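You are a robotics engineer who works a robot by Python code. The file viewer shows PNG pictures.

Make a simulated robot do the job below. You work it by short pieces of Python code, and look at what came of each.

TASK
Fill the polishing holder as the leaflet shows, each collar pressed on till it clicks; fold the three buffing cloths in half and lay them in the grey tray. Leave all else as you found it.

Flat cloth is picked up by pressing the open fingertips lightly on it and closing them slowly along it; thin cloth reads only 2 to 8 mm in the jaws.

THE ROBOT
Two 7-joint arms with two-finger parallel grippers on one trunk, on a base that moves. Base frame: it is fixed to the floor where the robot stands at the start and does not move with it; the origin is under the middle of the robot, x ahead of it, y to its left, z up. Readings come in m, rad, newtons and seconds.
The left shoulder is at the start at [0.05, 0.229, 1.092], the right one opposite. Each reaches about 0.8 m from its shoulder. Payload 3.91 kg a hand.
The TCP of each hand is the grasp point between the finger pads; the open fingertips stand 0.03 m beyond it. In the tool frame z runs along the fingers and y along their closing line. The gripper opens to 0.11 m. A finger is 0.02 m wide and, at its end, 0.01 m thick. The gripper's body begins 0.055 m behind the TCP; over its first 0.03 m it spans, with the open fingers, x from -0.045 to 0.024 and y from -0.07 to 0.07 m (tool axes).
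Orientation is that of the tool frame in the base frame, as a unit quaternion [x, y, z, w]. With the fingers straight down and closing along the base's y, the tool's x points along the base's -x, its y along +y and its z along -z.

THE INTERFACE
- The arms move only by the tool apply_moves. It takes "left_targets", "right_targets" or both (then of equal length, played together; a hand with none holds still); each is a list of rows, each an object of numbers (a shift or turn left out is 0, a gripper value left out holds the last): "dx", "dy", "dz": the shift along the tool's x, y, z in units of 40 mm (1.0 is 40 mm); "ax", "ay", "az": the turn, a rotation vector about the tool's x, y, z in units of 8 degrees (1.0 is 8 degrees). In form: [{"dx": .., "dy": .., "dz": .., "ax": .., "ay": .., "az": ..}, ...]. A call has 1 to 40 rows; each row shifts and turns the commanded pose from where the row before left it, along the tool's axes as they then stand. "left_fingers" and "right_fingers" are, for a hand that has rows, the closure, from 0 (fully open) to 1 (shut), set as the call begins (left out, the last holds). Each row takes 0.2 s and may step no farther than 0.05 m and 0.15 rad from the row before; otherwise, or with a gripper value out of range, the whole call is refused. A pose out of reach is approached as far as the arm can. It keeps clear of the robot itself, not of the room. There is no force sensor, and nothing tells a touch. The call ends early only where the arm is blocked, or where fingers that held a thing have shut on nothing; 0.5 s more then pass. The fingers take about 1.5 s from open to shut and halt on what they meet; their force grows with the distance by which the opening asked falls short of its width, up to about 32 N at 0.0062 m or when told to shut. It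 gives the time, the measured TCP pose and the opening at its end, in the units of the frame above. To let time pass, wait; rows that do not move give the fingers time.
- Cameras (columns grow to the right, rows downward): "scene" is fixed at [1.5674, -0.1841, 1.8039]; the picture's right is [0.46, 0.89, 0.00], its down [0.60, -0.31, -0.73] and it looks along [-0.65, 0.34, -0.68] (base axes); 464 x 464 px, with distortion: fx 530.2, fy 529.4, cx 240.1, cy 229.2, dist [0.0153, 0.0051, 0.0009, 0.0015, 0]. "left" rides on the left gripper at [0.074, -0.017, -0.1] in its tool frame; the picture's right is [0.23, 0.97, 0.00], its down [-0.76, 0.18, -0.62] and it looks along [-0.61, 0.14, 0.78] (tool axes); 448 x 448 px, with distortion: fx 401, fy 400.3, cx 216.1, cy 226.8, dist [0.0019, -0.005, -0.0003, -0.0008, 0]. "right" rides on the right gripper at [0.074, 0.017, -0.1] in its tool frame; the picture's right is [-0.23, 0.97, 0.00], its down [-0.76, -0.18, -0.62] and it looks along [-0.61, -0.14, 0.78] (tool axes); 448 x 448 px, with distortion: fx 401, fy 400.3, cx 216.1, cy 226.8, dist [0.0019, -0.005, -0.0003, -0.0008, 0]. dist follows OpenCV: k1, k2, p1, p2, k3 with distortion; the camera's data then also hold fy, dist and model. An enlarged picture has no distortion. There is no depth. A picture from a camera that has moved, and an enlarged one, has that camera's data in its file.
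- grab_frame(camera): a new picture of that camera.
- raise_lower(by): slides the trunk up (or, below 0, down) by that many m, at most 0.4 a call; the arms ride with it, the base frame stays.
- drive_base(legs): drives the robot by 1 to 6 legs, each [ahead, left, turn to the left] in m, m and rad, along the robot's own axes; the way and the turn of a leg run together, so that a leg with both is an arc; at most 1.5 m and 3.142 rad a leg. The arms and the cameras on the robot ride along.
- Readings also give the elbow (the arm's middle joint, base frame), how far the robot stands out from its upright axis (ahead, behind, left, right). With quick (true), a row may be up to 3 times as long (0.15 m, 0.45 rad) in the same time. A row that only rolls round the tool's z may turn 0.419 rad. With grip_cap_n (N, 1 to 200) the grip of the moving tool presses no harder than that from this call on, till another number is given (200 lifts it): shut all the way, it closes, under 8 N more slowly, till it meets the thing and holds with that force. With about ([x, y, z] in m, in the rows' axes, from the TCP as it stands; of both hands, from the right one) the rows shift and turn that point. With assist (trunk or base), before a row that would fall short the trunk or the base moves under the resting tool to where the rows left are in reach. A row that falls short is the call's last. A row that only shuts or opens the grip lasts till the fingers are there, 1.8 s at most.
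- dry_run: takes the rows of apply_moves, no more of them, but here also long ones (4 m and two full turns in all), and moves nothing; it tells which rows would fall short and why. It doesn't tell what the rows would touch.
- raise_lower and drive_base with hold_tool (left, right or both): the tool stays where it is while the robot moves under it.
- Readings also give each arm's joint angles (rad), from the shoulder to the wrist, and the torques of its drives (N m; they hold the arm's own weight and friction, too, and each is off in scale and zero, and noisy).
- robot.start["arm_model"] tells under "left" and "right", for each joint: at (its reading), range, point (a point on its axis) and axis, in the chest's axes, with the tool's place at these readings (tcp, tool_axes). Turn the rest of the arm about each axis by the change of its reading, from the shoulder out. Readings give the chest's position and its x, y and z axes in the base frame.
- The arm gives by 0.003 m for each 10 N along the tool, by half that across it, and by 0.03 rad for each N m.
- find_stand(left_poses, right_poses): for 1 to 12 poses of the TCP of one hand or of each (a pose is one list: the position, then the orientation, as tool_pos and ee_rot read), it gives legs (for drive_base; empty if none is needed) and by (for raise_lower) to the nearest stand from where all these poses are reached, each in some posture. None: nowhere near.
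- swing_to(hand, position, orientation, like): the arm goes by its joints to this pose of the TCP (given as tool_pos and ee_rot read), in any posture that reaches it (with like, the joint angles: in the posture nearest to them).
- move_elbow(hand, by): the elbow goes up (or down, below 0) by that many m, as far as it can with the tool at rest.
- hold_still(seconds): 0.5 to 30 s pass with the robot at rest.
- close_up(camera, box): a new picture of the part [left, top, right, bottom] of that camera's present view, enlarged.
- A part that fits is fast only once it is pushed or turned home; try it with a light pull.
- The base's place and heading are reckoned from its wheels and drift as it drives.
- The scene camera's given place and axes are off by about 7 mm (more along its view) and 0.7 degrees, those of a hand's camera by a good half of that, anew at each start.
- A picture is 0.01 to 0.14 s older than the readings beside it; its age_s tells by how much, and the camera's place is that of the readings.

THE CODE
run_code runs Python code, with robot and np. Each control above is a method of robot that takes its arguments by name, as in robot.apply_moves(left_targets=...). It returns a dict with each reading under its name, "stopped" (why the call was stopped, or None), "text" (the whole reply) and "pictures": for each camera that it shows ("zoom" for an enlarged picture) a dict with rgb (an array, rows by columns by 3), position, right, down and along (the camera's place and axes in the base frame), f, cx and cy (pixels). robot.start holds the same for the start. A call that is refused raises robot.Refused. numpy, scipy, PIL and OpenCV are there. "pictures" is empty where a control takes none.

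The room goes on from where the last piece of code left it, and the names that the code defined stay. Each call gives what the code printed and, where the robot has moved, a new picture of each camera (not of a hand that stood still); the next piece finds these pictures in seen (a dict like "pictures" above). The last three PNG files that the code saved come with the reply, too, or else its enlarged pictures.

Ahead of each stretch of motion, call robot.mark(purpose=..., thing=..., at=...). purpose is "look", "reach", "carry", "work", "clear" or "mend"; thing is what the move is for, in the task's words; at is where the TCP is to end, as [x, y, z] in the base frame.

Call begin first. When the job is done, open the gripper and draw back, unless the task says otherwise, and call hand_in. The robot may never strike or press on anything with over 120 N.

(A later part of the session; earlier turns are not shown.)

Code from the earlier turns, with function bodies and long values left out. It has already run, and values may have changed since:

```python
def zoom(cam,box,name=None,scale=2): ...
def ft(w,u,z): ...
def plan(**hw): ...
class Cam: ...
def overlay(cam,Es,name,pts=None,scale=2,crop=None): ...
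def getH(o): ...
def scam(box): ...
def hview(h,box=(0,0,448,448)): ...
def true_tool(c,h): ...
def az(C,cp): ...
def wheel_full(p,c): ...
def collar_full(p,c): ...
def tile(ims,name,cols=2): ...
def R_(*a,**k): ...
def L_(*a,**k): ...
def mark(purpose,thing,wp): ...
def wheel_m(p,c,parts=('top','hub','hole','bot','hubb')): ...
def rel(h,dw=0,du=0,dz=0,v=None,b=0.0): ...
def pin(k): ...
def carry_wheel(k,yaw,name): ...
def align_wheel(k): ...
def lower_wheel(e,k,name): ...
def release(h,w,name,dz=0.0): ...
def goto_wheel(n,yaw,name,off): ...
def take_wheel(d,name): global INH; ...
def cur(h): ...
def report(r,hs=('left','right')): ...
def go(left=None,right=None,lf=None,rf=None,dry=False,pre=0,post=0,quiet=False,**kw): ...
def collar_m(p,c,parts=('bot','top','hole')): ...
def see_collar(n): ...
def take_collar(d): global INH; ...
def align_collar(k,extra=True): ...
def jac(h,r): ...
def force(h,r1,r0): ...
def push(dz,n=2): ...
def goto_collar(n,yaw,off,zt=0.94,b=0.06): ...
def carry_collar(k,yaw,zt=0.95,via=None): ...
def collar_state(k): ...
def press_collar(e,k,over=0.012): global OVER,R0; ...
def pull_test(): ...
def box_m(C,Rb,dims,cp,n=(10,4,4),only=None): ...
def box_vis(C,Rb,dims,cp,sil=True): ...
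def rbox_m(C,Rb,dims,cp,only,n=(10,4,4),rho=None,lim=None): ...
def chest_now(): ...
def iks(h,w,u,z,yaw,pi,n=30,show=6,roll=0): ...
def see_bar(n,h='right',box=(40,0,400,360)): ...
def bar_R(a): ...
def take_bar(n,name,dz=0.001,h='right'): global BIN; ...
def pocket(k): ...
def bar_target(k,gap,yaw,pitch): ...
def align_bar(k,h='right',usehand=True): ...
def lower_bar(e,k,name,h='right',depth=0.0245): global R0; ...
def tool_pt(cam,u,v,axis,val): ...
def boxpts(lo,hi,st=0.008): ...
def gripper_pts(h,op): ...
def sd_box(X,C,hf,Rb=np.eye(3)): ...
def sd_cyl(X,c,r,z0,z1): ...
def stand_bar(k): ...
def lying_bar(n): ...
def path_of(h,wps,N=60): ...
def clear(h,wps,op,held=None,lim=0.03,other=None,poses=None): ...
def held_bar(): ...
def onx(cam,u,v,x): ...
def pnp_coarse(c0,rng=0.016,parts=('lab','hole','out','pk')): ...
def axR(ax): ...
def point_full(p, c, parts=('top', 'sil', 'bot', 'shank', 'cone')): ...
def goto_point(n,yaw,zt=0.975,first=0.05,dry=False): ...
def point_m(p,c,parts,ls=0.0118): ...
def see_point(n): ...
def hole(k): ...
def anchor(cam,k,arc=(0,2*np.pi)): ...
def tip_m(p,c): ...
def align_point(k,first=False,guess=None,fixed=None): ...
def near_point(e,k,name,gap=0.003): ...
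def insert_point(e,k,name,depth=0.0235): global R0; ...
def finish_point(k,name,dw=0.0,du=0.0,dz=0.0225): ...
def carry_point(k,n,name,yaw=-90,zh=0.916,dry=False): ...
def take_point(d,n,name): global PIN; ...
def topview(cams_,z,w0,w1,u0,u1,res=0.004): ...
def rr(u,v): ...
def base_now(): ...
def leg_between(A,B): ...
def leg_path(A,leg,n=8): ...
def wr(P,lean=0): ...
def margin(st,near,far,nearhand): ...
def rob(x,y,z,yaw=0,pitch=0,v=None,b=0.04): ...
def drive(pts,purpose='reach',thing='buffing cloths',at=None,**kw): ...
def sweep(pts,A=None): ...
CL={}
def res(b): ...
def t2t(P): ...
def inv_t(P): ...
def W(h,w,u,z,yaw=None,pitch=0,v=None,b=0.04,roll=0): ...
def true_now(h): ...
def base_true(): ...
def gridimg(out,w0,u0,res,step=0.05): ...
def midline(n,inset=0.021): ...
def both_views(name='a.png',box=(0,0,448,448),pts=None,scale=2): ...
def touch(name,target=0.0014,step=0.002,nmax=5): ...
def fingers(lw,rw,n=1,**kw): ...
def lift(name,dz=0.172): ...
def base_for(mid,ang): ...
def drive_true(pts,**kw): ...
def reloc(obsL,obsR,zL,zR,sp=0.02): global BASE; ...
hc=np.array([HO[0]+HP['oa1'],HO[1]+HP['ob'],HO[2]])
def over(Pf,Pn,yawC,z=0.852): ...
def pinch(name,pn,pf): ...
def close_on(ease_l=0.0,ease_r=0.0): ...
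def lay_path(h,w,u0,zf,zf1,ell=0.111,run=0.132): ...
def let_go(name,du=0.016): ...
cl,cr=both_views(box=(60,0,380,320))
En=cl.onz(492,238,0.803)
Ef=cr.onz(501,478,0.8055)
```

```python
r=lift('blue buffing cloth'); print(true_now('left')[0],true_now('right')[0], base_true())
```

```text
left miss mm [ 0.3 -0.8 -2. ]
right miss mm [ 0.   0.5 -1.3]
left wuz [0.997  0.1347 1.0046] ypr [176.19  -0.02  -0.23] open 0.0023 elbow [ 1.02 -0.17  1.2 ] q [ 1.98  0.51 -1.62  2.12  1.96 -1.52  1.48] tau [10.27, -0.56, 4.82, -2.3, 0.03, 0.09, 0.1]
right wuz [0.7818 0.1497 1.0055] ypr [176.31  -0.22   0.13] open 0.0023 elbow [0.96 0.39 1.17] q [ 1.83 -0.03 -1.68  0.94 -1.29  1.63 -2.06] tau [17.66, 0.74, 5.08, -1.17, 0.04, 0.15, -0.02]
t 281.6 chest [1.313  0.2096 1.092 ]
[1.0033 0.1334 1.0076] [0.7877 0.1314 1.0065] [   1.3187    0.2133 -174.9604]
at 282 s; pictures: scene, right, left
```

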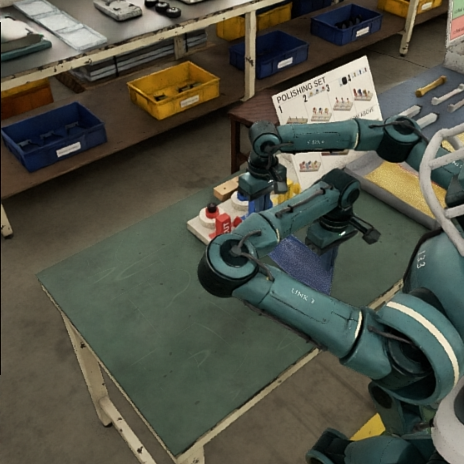

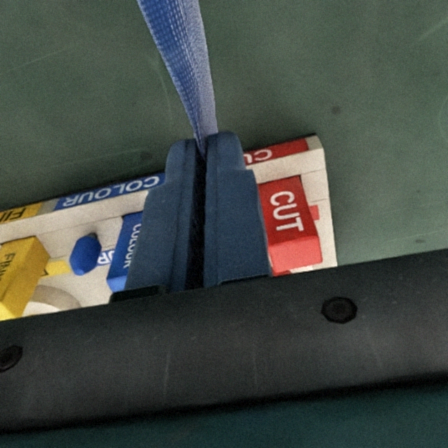

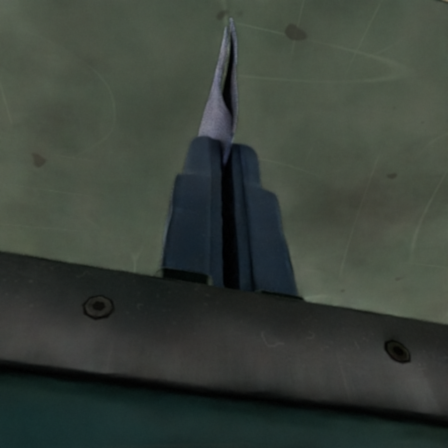

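```python
cl,cr=both_views()
print(hc)
print(cr.onz(638,268,0.806), cr.onz(4,417,0.806), cr.onz(648,296,0.83))
print(CL)
```

```text
[0.6973 0.4241 0.8331]
[0.7002 0.0686 0.806 ] [0.6979 0.3562 0.806 ] [0.7003 0.0698 0.83  ]
{'r': array([[ 0.7649, -0.279 ,  0.806 ],
       [ 0.7739, -0.0227,  0.806 ],
       [ 1.0326, -0.036 ,  0.806 ],
       [ 1.0249, -0.2926,  0.806 ]]), 'b': array([[0.7685, 0.0094, 0.806 ],
       [0.7696, 0.2657, 0.806 ],
       [1.0305, 0.2585, 0.806 ],
       [1.0257, 0.0031, 0.806 ]]), 'y': array([[0.77  , 0.2978, 0.806 ],
       [0.7684, 0.555 , 0.806 ],
       [1.028 , 0.5532, 0.806 ],
       [1.0287, 0.2965, 0.806 ]])}
at 282 s; pictures: a.png
```

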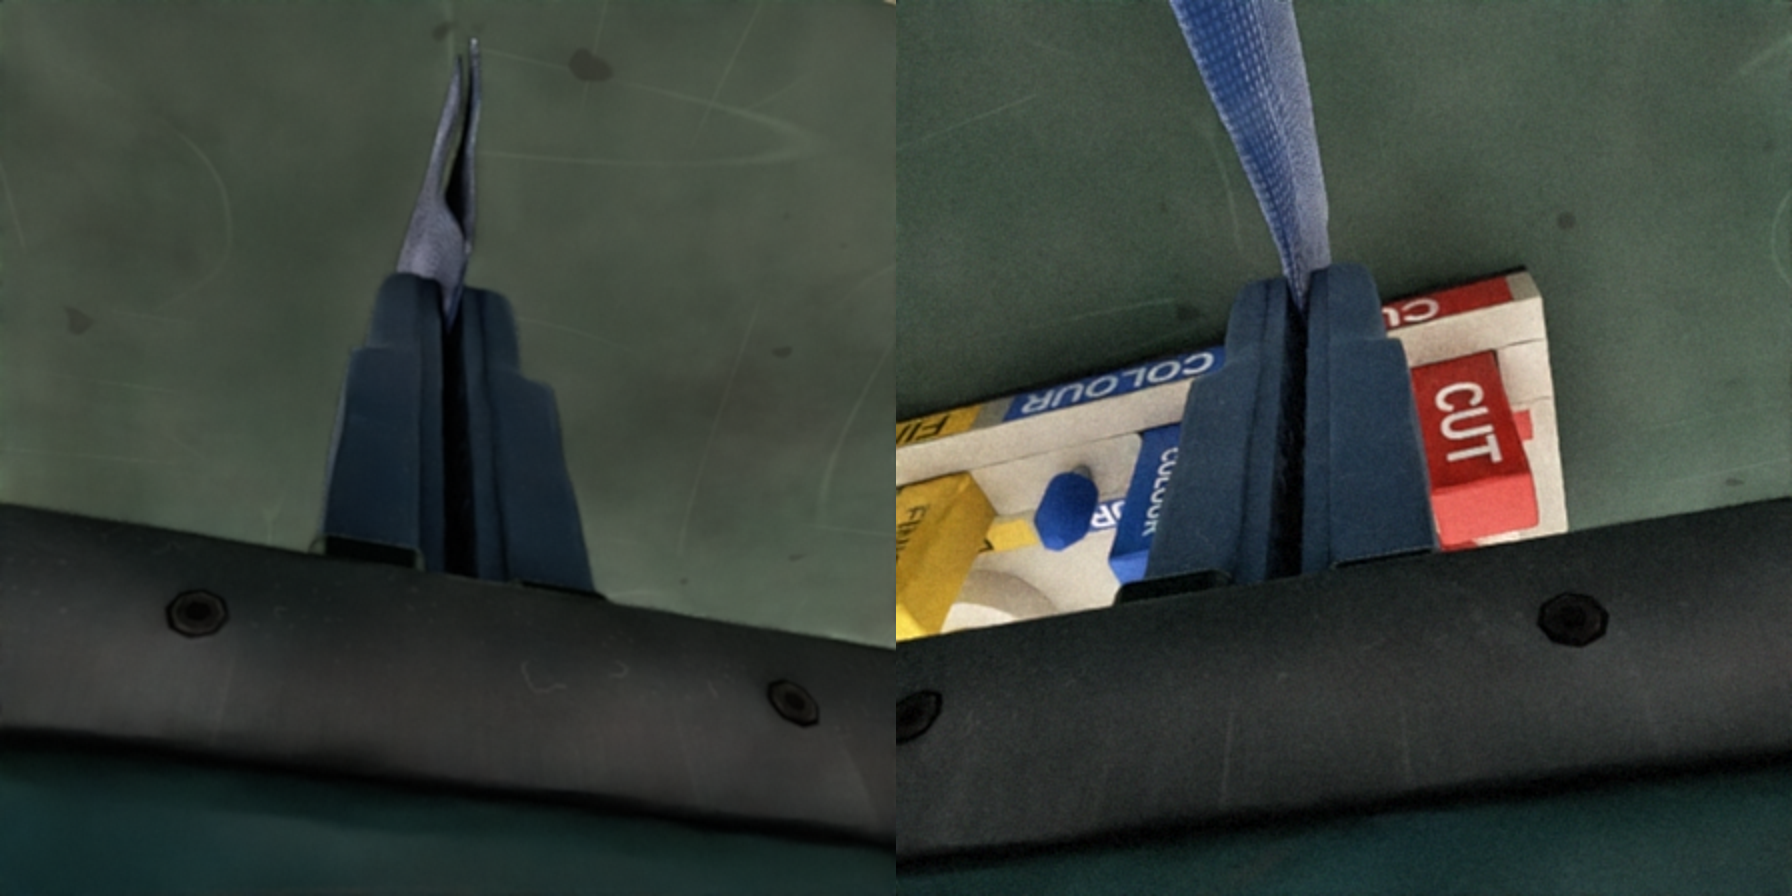

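```python
r=drive_true([(1.272,0.575,185)],purpose='carry',thing='blue buffing cloth',at=ft(0.741,0.493,1.006))
print(r['stopped'],base_true(),true_now('left')[0],true_now('right')[0])
zL=Cam(zoom('left',(0,0,448,448))); zR=Cam(zoom('right',(0,0,448,448)))
cl,cr=both_views(pts=np.array([hc,[0.67,0.595,0.84],[1.0,0.595,0.84]]))
```

```text
left wuz [0.9691 0.5032 1.0045] ypr [175.38  -0.02  -0.23] open 0.0023 elbow [0.99 0.2  1.2 ] q [ 1.98  0.51 -1.62  2.12  1.96 -1.52  1.48] tau [10.33, 0.26, 5.05, -2.03, 0.05, 0.07, 0.11]
right wuz [0.7539 0.5207 1.0053] ypr [175.51  -0.1    0.24] open 0.0023 elbow [0.93 0.76 1.17] q [ 1.83 -0.03 -1.68  0.94 -1.29  1.63 -2.06] tau [17.4, 0.71, 4.64, -0.92, 0.02, 0.11, 0.09]
t 286.2 chest [1.2857 0.574  1.0921]
base [1.287  0.5753] -178.51026331324172 [0.58, 0.3, 0.41, 0.3]
None [   1.2745    0.5818 -176.1063] [0.96   0.5004 1.0075] [0.7442 0.5009 1.0063]
at 287 s; pictures: scene, right, left, a.png
```

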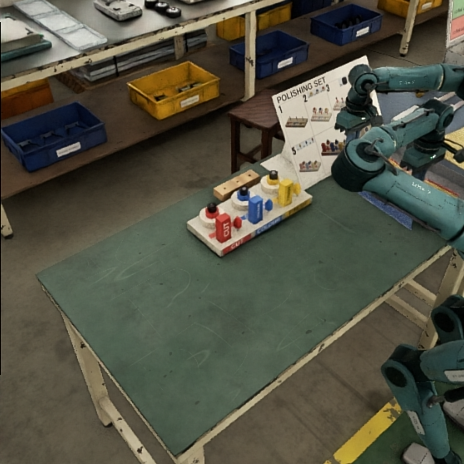

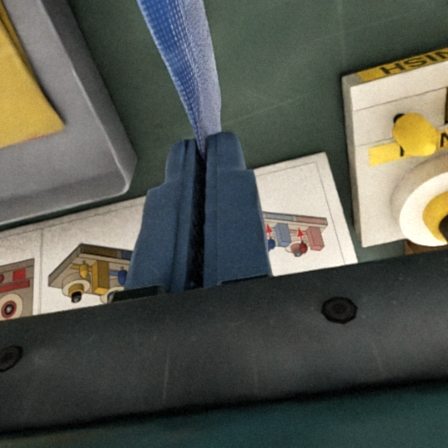

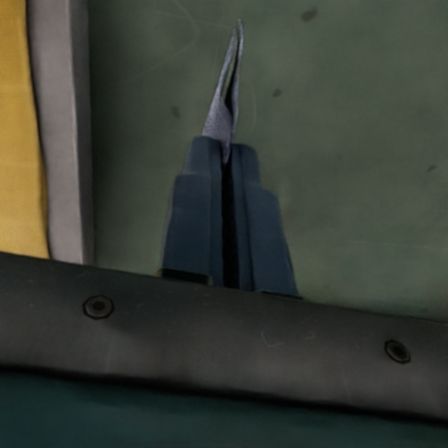

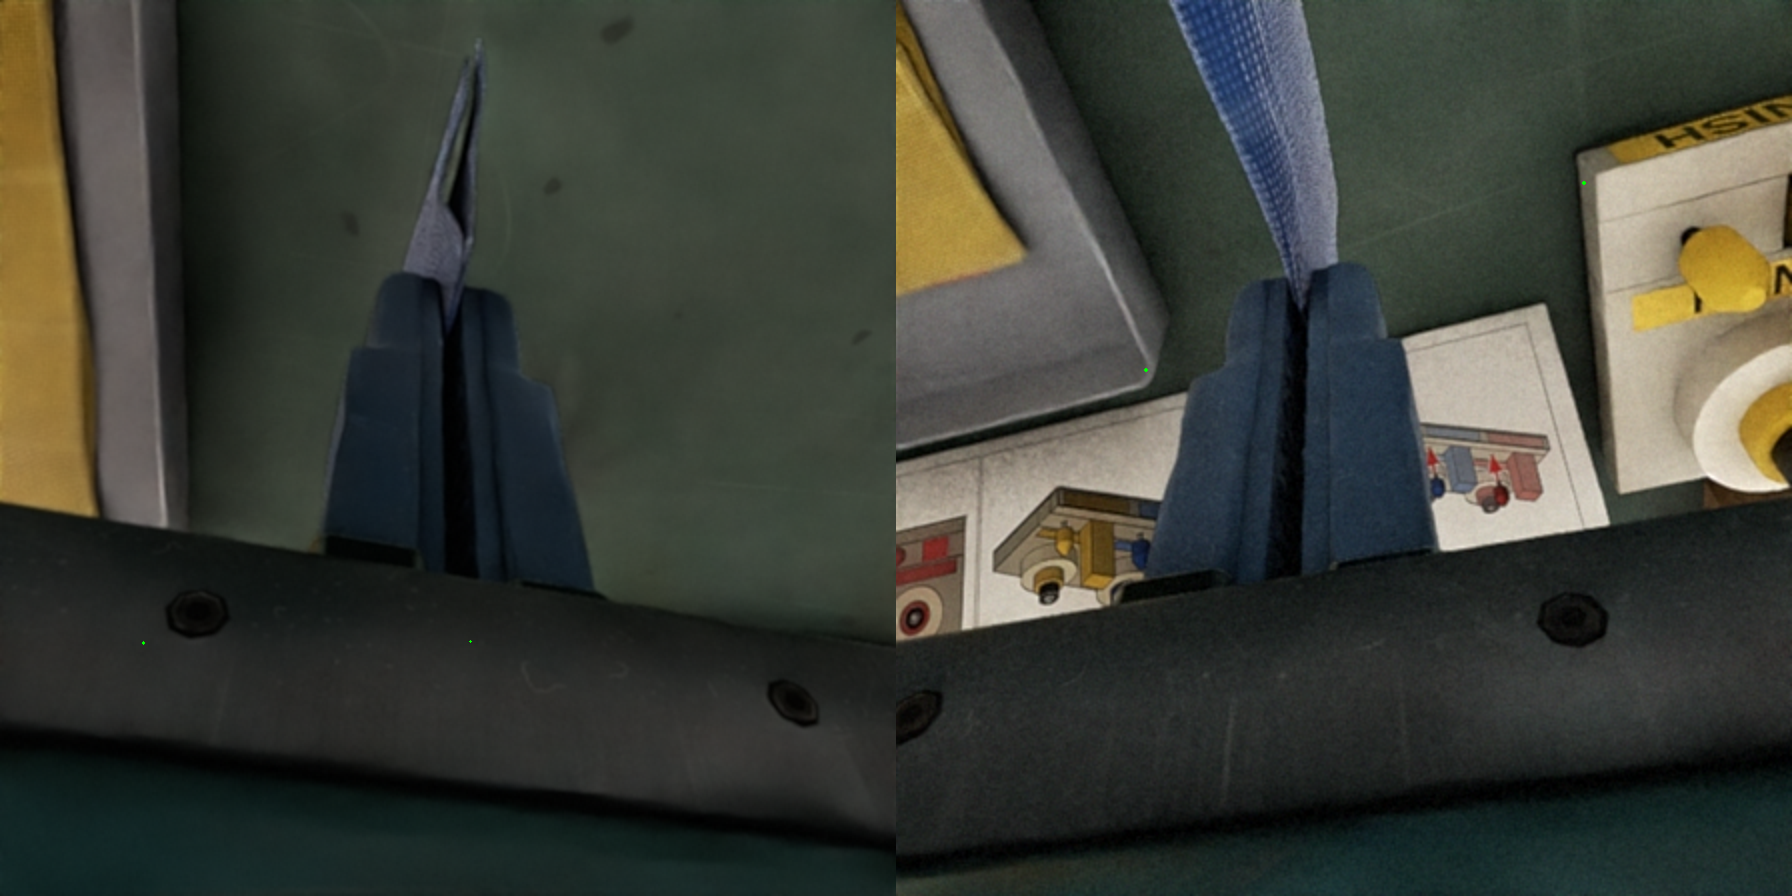

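```python
print('hc',cr.onz(702,173,0.8331),hc)
print('tray rim R',cr.onz(256,380,0.84),cr.onz(40,0,0.84))
print('tray rim L',cl.onz(141,5,0.84),cl.onz(166,520,0.84))
print('yellow',cr.onz(130,258,0.814),cr.onz(3,30,0.814),cl.onz(52,5,0.814),cl.onz(96,510,0.814))
```

```text
hc [0.6995 0.4192 0.8331] [0.6973 0.4241 0.8331]
tray rim R [0.6651 0.5946 0.84  ] [0.8032 0.6046 0.84  ]
tray rim L [0.9743 0.5882 0.84  ] [0.7631 0.5826 0.84  ]
yellow [0.7154 0.6306 0.814 ] [0.7978 0.6325 0.814 ] [0.9628 0.624  0.814 ] [0.7367 0.6237 0.814 ]
at 287 s; pictures: none, as the robot has not moved
```

```python
sep=true_now('left')[0][0]-true_now('right')[0][0]; wn,wf=0.841+sep/2,0.841-sep/2; print(wn,wf)
al=[L_(wn,0.625,1.006,180,v=0.022)]; ar=[R_(wf,0.625,1.006,180,v=0.022)]
u0=0.629
ll=lay_path('left',wn,u0,0.811,0.817,run=0.13); lr=lay_path('right',wf,u0,0.811,0.817,run=0.13)
go(left=al+ll+[L_(wn,u0+0.146,0.857,180,v=0.01),L_(wn,u0+0.146,0.875,180,v=0.01),L_(wn,u0+0.11,0.95,180,v=0.03)],right=ar+lr+[R_(wf,u0+0.146,0.857,180,v=0.01),R_(wf,u0+0.146,0.875,180,v=0.01),R_(wf,u0+0.11,0.95,180,v=0.03)],dry=True)
print(clear('left',al+ll,0.003),clear('right',ar+lr,0.003))
```

```text
0.9488914597213117 0.7331085402786882
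31 every row is in reach
finger-tray -19@60; finger-table 20@60
finger-tray -19@60; finger-table 20@60
None None
at 287 s; pictures: scene
```

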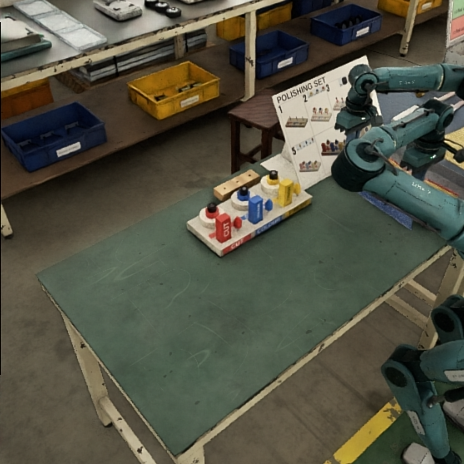

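```python
mark('carry','blue buffing cloth',ar[-1]); r=go(left=al,right=ar); print(true_now('left')[0],true_now('right')[0]); cl,cr=both_views()
```

```text
left miss mm [-0.1  0.3 -0.7]
right miss mm [-0.2  0.4 -0.2]
left wuz [0.9632 0.6285 1.0023] ypr [177.57   0.15   0.33] open 0.0023 elbow [0.96 0.33 1.21] q [ 1.97  0.08 -1.61  1.8   1.96 -1.48  1.61] tau [11.15, 1.77, 5.83, -2.11, 0.5, 0.02, 0.06]
right wuz [0.7478 0.6456 1.0048] ypr [177.57  -0.33   0.15] open 0.0023 elbow [0.94 0.88 1.17] q [ 1.84  0.34 -1.68  1.26 -1.31  1.64 -2.15] tau [16.93, -0.16, 5.74, -1.63, -0.27, -0.02, 0.07]
t 288.7 chest [1.2856 0.5742 1.092 ]
[0.9488 0.6253 1.0053] [0.7328 0.6254 1.0058]
at 289 s; pictures: scene, right, left, a.png
```

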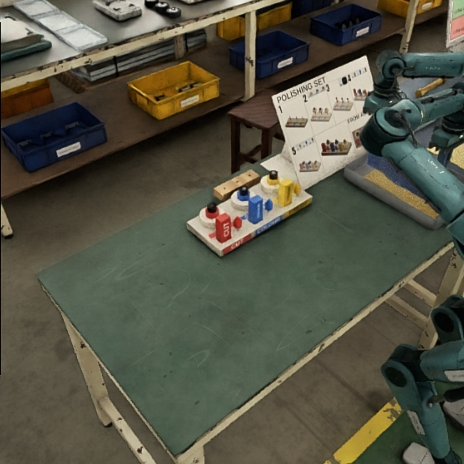

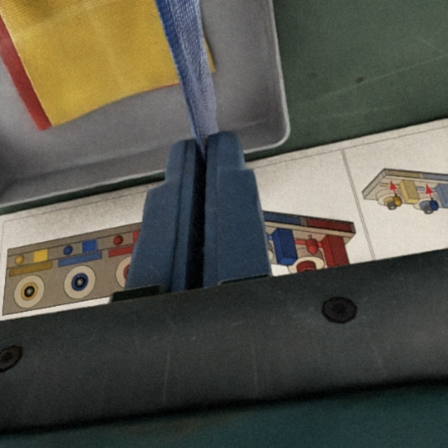

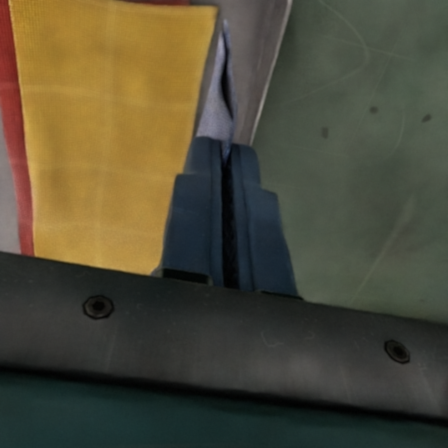

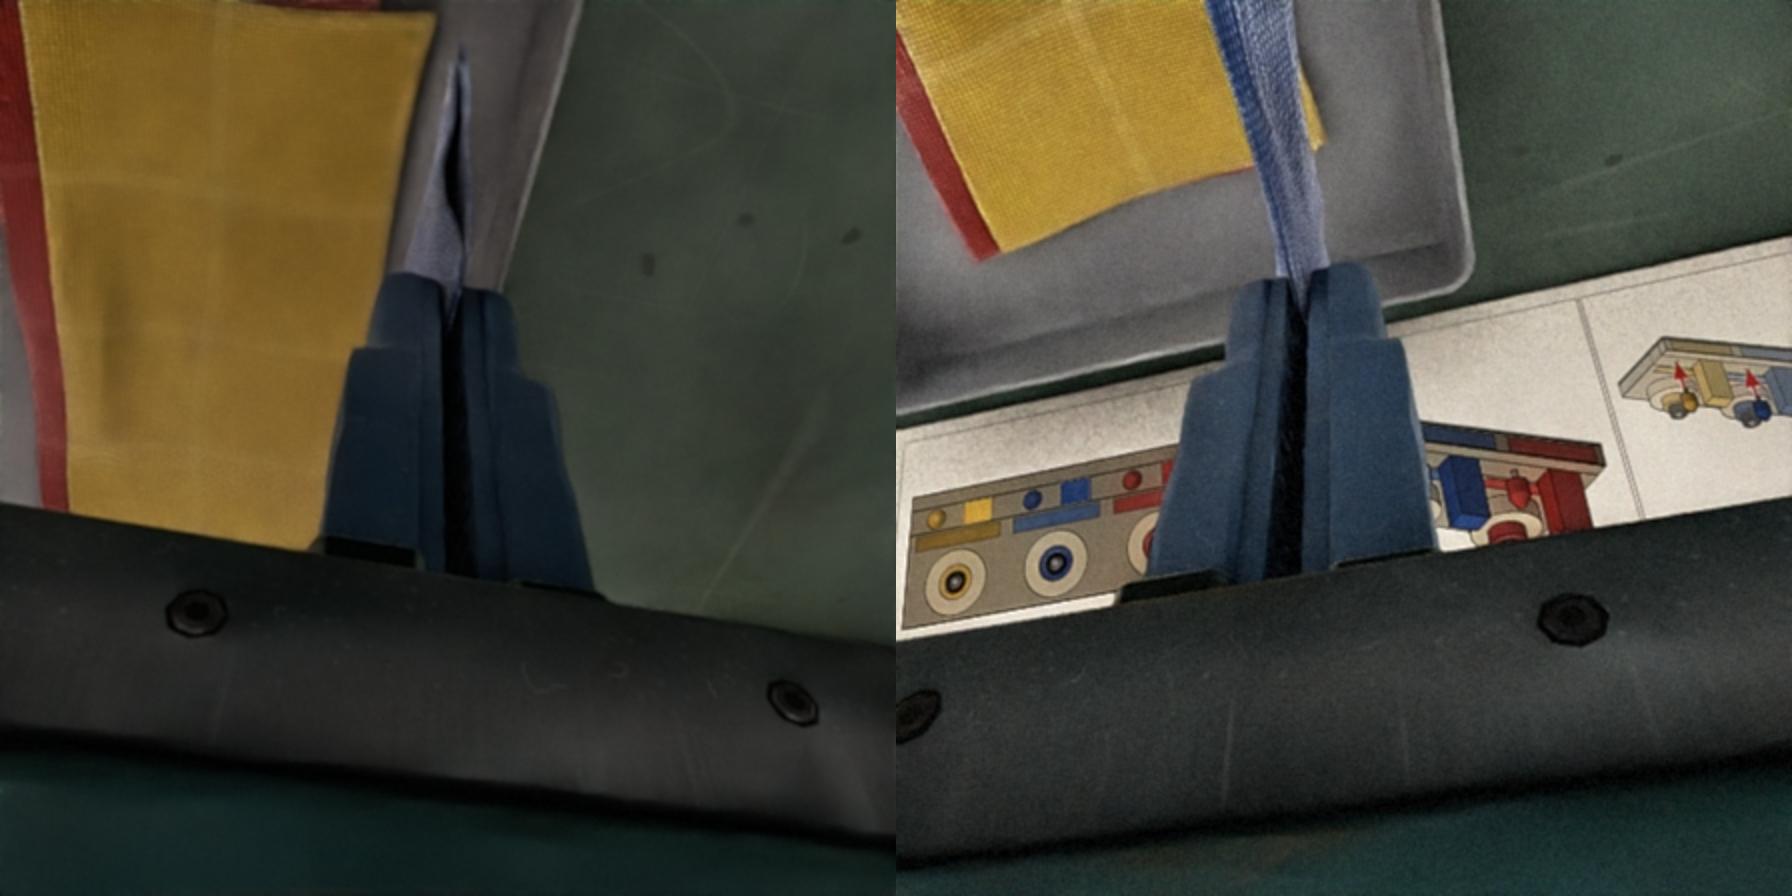

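```python
print('yellow L',cl.onz(436,14,0.814),cl.onz(22,5,0.814),cl.onz(70,510,0.814))
print('yellow R',cr.onz(430,143,0.814),cr.onz(106,252,0.814))
print('rim',cl.onz(578,5,0.84),cl.onz(504,285,0.84),cr.onz(545,5,0.84),cr.onz(572,275,0.84))
print('hem',cl.onz(462,45,0.862), true_tool(cl,'left')[0],true_tool(cr,'right')[0])
```

```text
yellow L [0.973  0.6262 0.814 ] [0.9447 0.7561 0.814 ] [0.7195 0.7506 0.814 ]
yellow R [0.7165 0.6315 0.814 ] [0.7047 0.762  0.814 ]
rim [0.9893 0.5875 0.84  ] [0.898  0.5827 0.84  ] [0.7549 0.5883 0.84  ] [0.668  0.5906 0.84  ]
hem [0.9754 0.6197 0.862 ] [0.9482 0.6215 1.0023] [0.733  0.6305 1.0055]
at 289 s; pictures: none, as the robot has not moved
```

```python
u0=0.632
ll=lay_path('left',wn,u0,0.811,0.817,run=0.13); lr=lay_path('right',wf,u0,0.811,0.817,run=0.13)
rows=plan(left=ll+[L_(wn,u0+0.146,0.857,180,v=0.01),L_(wn,u0+0.146,0.875,180,v=0.01)],right=lr+[R_(wf,u0+0.146,0.857,180,v=0.01),R_(wf,u0+0.146,0.875,180,v=0.01)])
t=robot.dry_run(**{h+'_targets':v[:40] for h,v in rows.items()})['text']; print(t)
if 'every row is in reach' in t:
    mark('carry','blue buffing cloth',lr[-1]); r=go(left=ll,right=lr); print(true_now('left')[0],true_now('right')[0])
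```

```text
every row is in reach
left miss mm [-1.1 -0.2  0.9]
right miss mm [ 1.2  0.7 -0.1]
left wuz [0.9679 0.7648 0.8519] ypr [177.57   0.26   0.32] open 0.0023 elbow [0.96 0.48 1.12] q [ 1.69 -0.4  -1.83  1.33  1.75 -1.31  1.62] tau [9.27, -0.28, 5.72, 0.36, 0.67, 0.23, 0.13]
right wuz [0.7549 0.7828 0.8529] ypr [177.57  -0.34   0.03] open 0.0023 elbow [0.97 0.98 1.1 ] q [ 1.63  0.7  -1.82  1.48 -1.5   1.37 -2.3 ] tau [16.51, -0.8, 5.94, -0.53, -0.68, -0.35, 0.08]
t 294.0 chest [1.2859 0.5744 1.0909]
[0.9478 0.7617 0.8549] [0.7343 0.7627 0.8539]
at 294 s; pictures: scene, right, left
```

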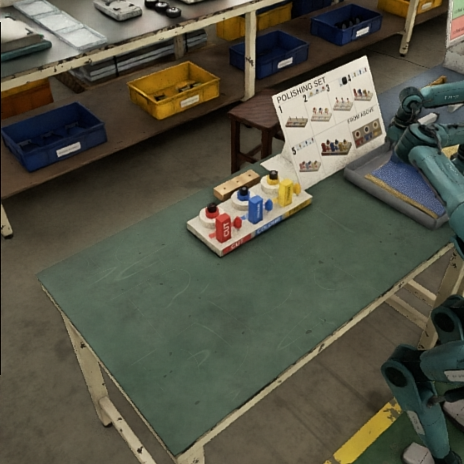

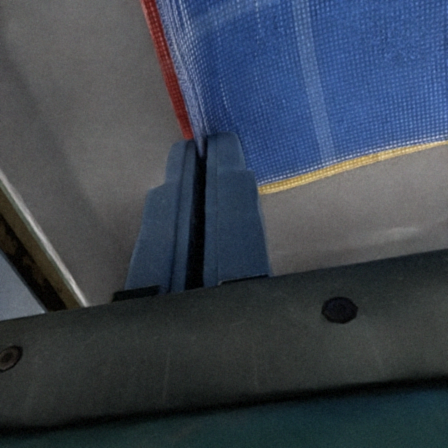

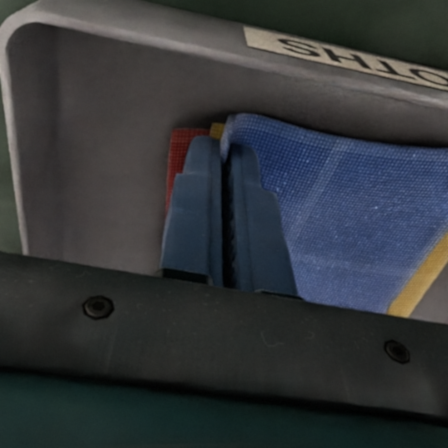

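```python
let_go('blue buffing cloth'); cl,cr=both_views()
```

```text
9 left hand would fall short: row 4 (row 4: joint 2 at its end (1 is at the shoulder); short by 0.008 m and 0.0 rad; another posture of the arm reaches the last pose; with assist the robot looks for a place from which the rows are in reach)
left miss mm [  0.6  33.2 -92.7]
right miss mm [ -1.7  36.  -84.8]
left wuz [0.9685 0.778  0.8542] ypr [177.8    0.1   -0.12] open 0.0265 elbow [0.97 0.48 1.05] q [ 1.43 -0.41 -1.61  1.27  1.44 -1.55  1.61] tau [10.94, -2.03, 5.39, 0.79, 0.16, 0.14, 0.11]
right wuz [0.7532 0.7987 0.8631] ypr [177.57  -0.23   0.02] open 0.0265 elbow [0.98 0.99 1.11] q [ 1.66  0.73 -1.83  1.48 -1.48  1.38 -2.34] tau [15.11, -0.98, 6.45, -0.1, 0.08, 0.15, 0.05]
t 295.9 chest [1.2857 0.5741 1.0918]
at 296 s; pictures: scene, right, left, a.png
```

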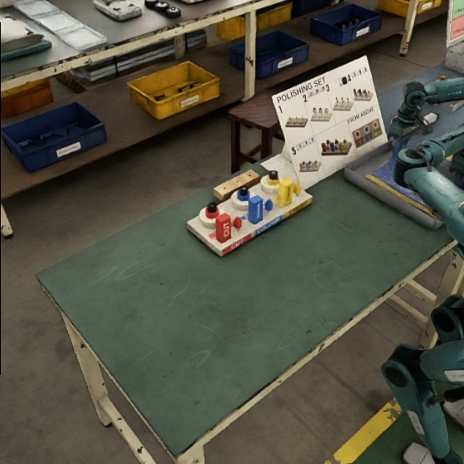

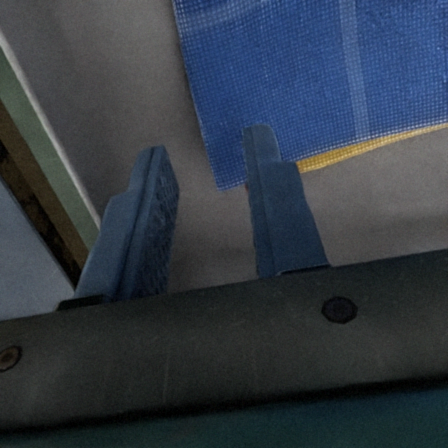

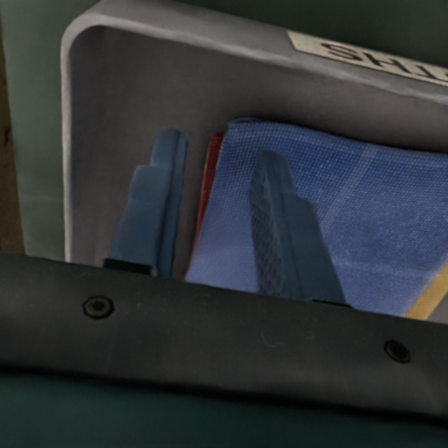

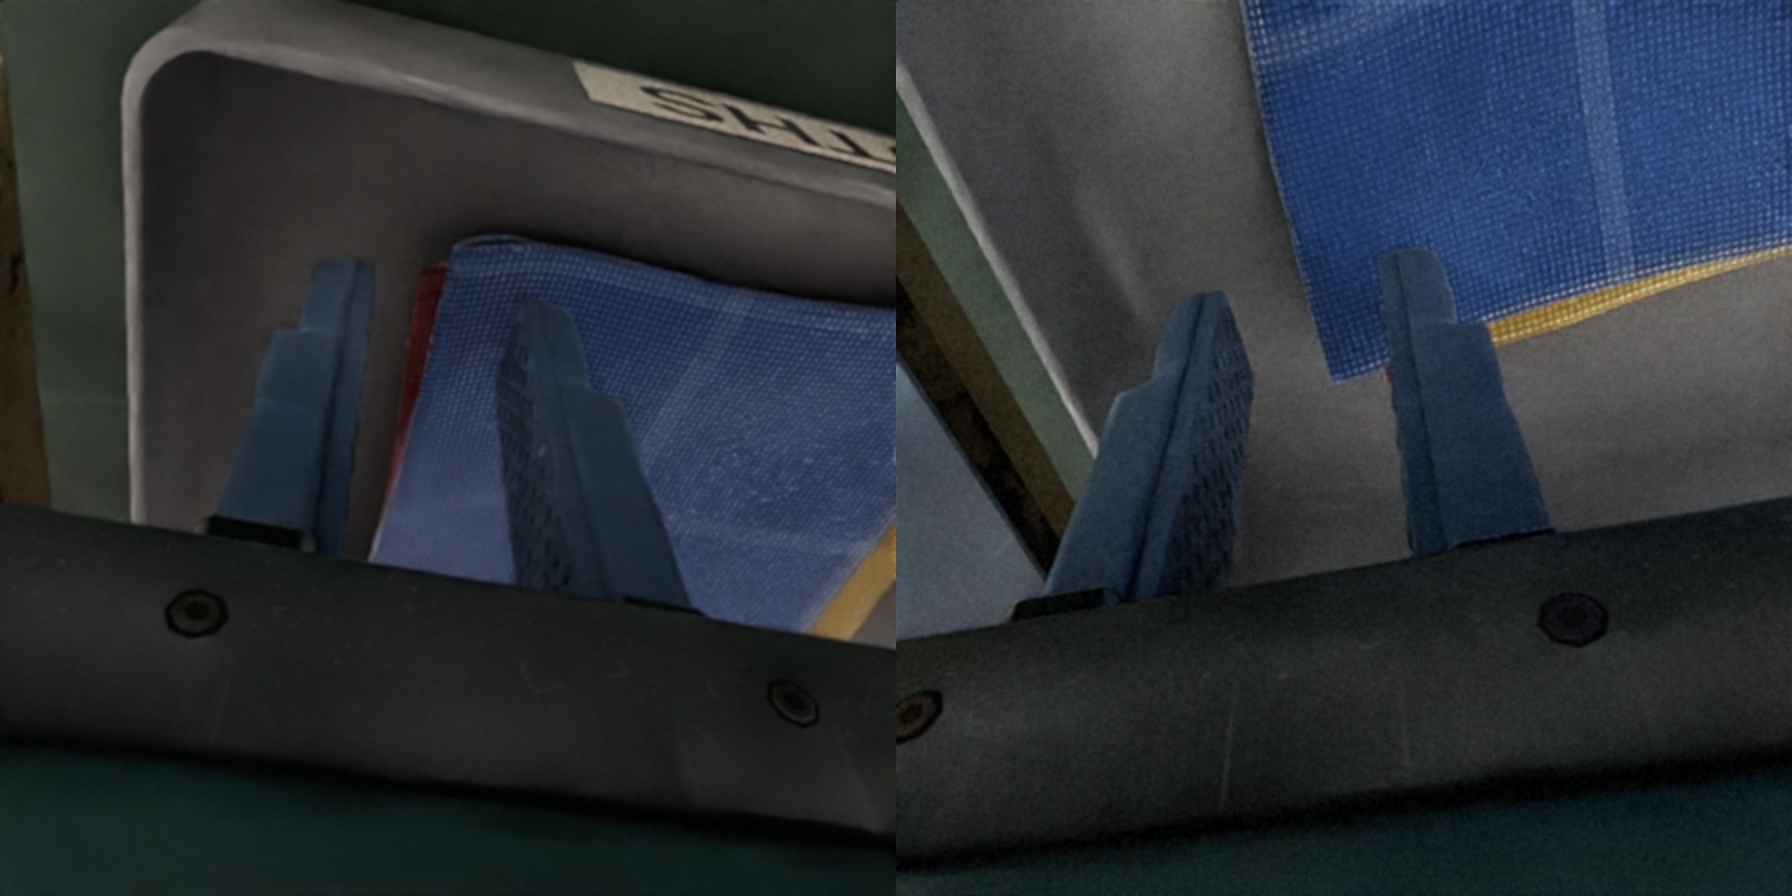

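```python
print(true_now('left')[0],true_now('right')[0])
wl=[rel('left',du=-0.006,dz=0.015,v=0.01,b=0.008),rel('left',du=-0.05,dz=0.08,v=0.03,b=0.03),rel('left',du=-0.08,dz=0.16,v=0.035)]
wr_=[rel('right',du=-0.006,dz=0.015,v=0.01,b=0.008),rel('right',du=-0.05,dz=0.075,v=0.03,b=0.03),rel('right',dw=0.02,du=-0.08,dz=0.155,v=0.035)]
go(left=wl,right=wr_,dry=True); clear('left',wl,0.026); clear('right',wr_,0.026)
```

```text
[0.9479 0.7749 0.8572] [0.7319 0.7786 0.8641]
8 every row is in reach
finger-tray -16@0; finger-table 23@0
finger-tray -9@0
at 296 s; pictures: scene
```

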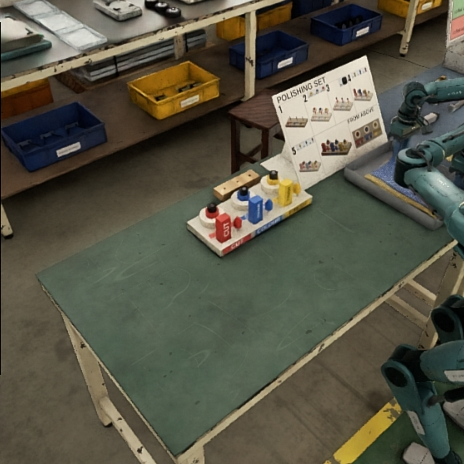

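```python
mark('clear','blue buffing cloth',wr_[-1]); r=go(left=wl,right=wr_,lf=0.06,rf=0.06); cl,cr=both_views()
```

```text
left miss mm [ 0.3 -0.6  0.9]
right miss mm [ 0.4 -0.9  0.7]
left wuz [0.9689 0.6974 1.0151] ypr [177.8    0.01   0.11] open 0.0605 elbow [0.94 0.4  1.15] q [ 1.77 -0.16 -1.39  1.56  1.77 -1.73  1.68] tau [10.76, 1.36, 5.73, -1.41, 0.06, -0.01, 0.03]
right wuz [0.7737 0.7178 1.0188] ypr [177.57  -0.24  -0.09] open 0.0605 elbow [0.97 0.94 1.18] q [ 1.9   0.57 -1.7   1.48 -1.3   1.66 -2.17] tau [15.11, -1.34, 6.02, -1.33, 0.08, 0.03, 0.04]
t 297.9 chest [1.2857 0.574  1.0921]
at 298 s; pictures: scene, right, left, a.png
```

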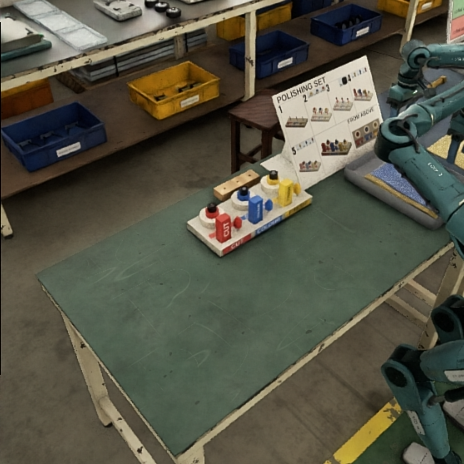

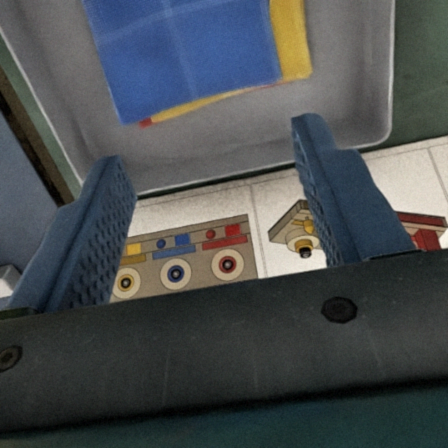

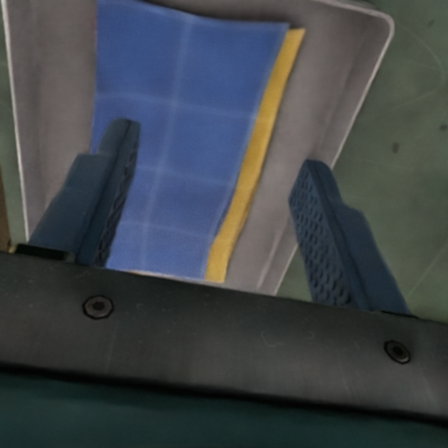

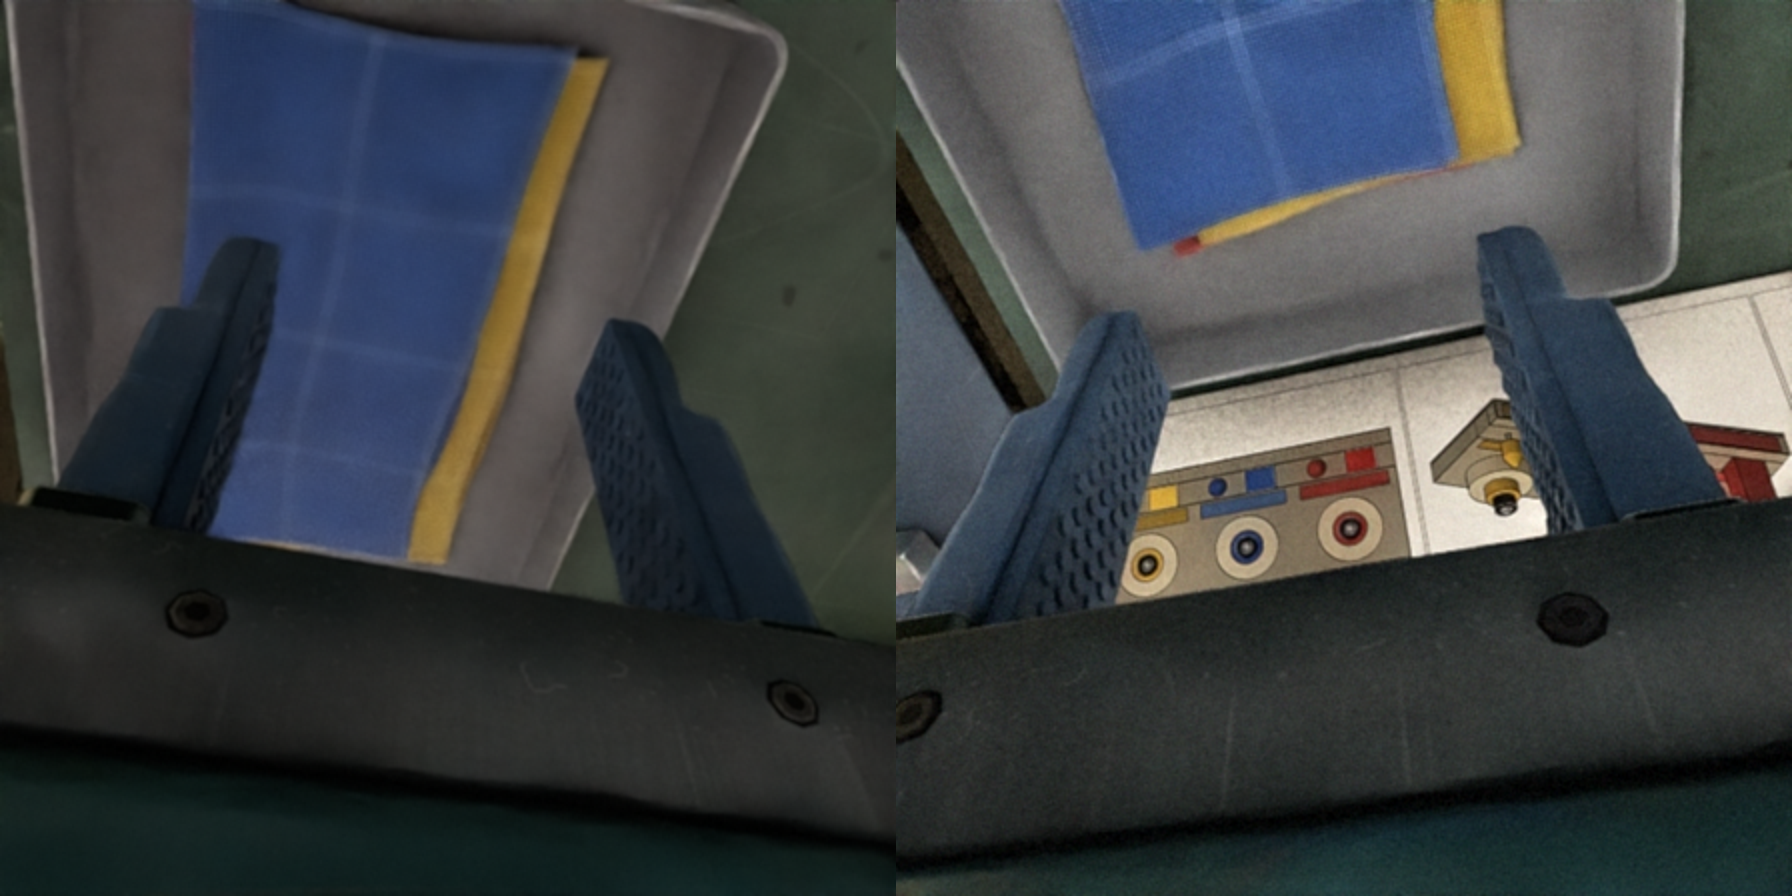

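```python
a,b,c=cr.onz(242,250,0.818),cr.onz(562,160,0.818),cl.onz(577,46,0.82); print(a,b,c,'width',np.linalg.norm(a-b),'length',np.linalg.norm(b-c))
print(cl.onz(194,5,0.82), cl.onz(410,556,0.818))
c1=scam([180,155,320,265]); c2=scam([270,50,410,190])
tile([overlay(c,[],None,scale=2) for c in (c1,c2)],'a.png')
```

```text
[0.7124 0.788  0.818 ] [0.7192 0.6594 0.818 ] [0.977  0.6467 0.82  ] width 0.1287922626813107 length 0.25811168031638426
[0.9588 0.7732 0.82  ] [0.7213 0.6469 0.818 ]
at 298 s; pictures: a.png
```

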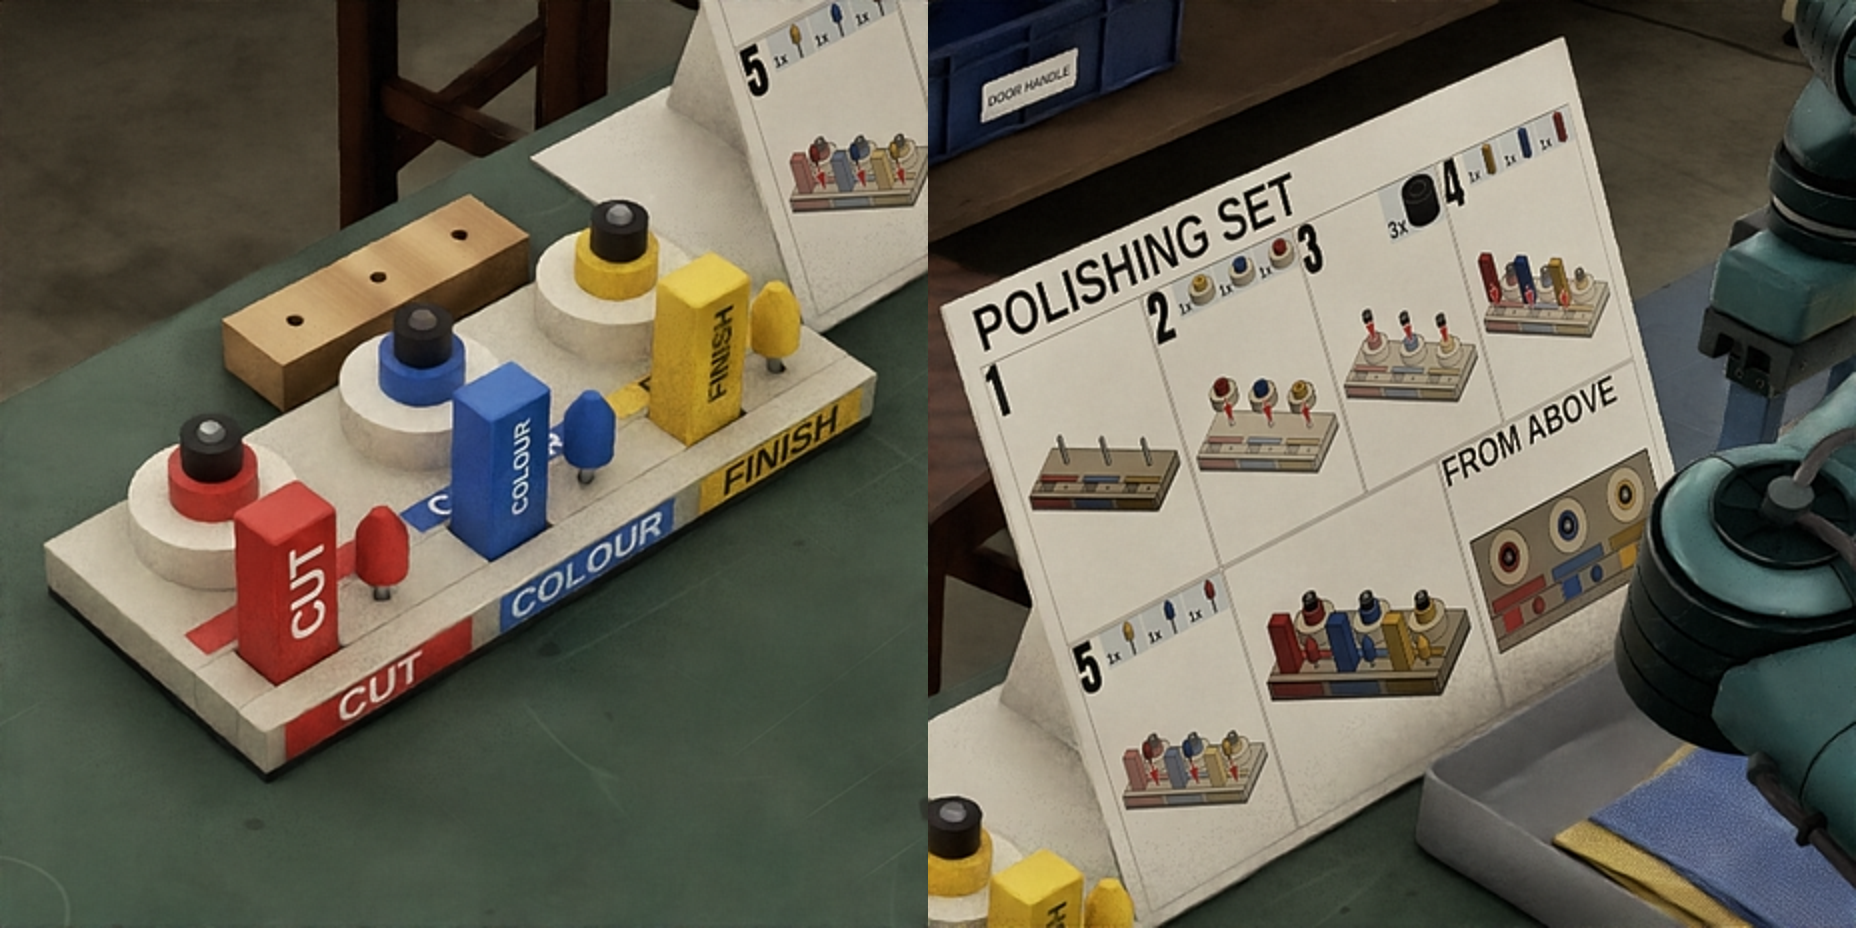

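Request:
hand_in()

```text
Handed in.
```

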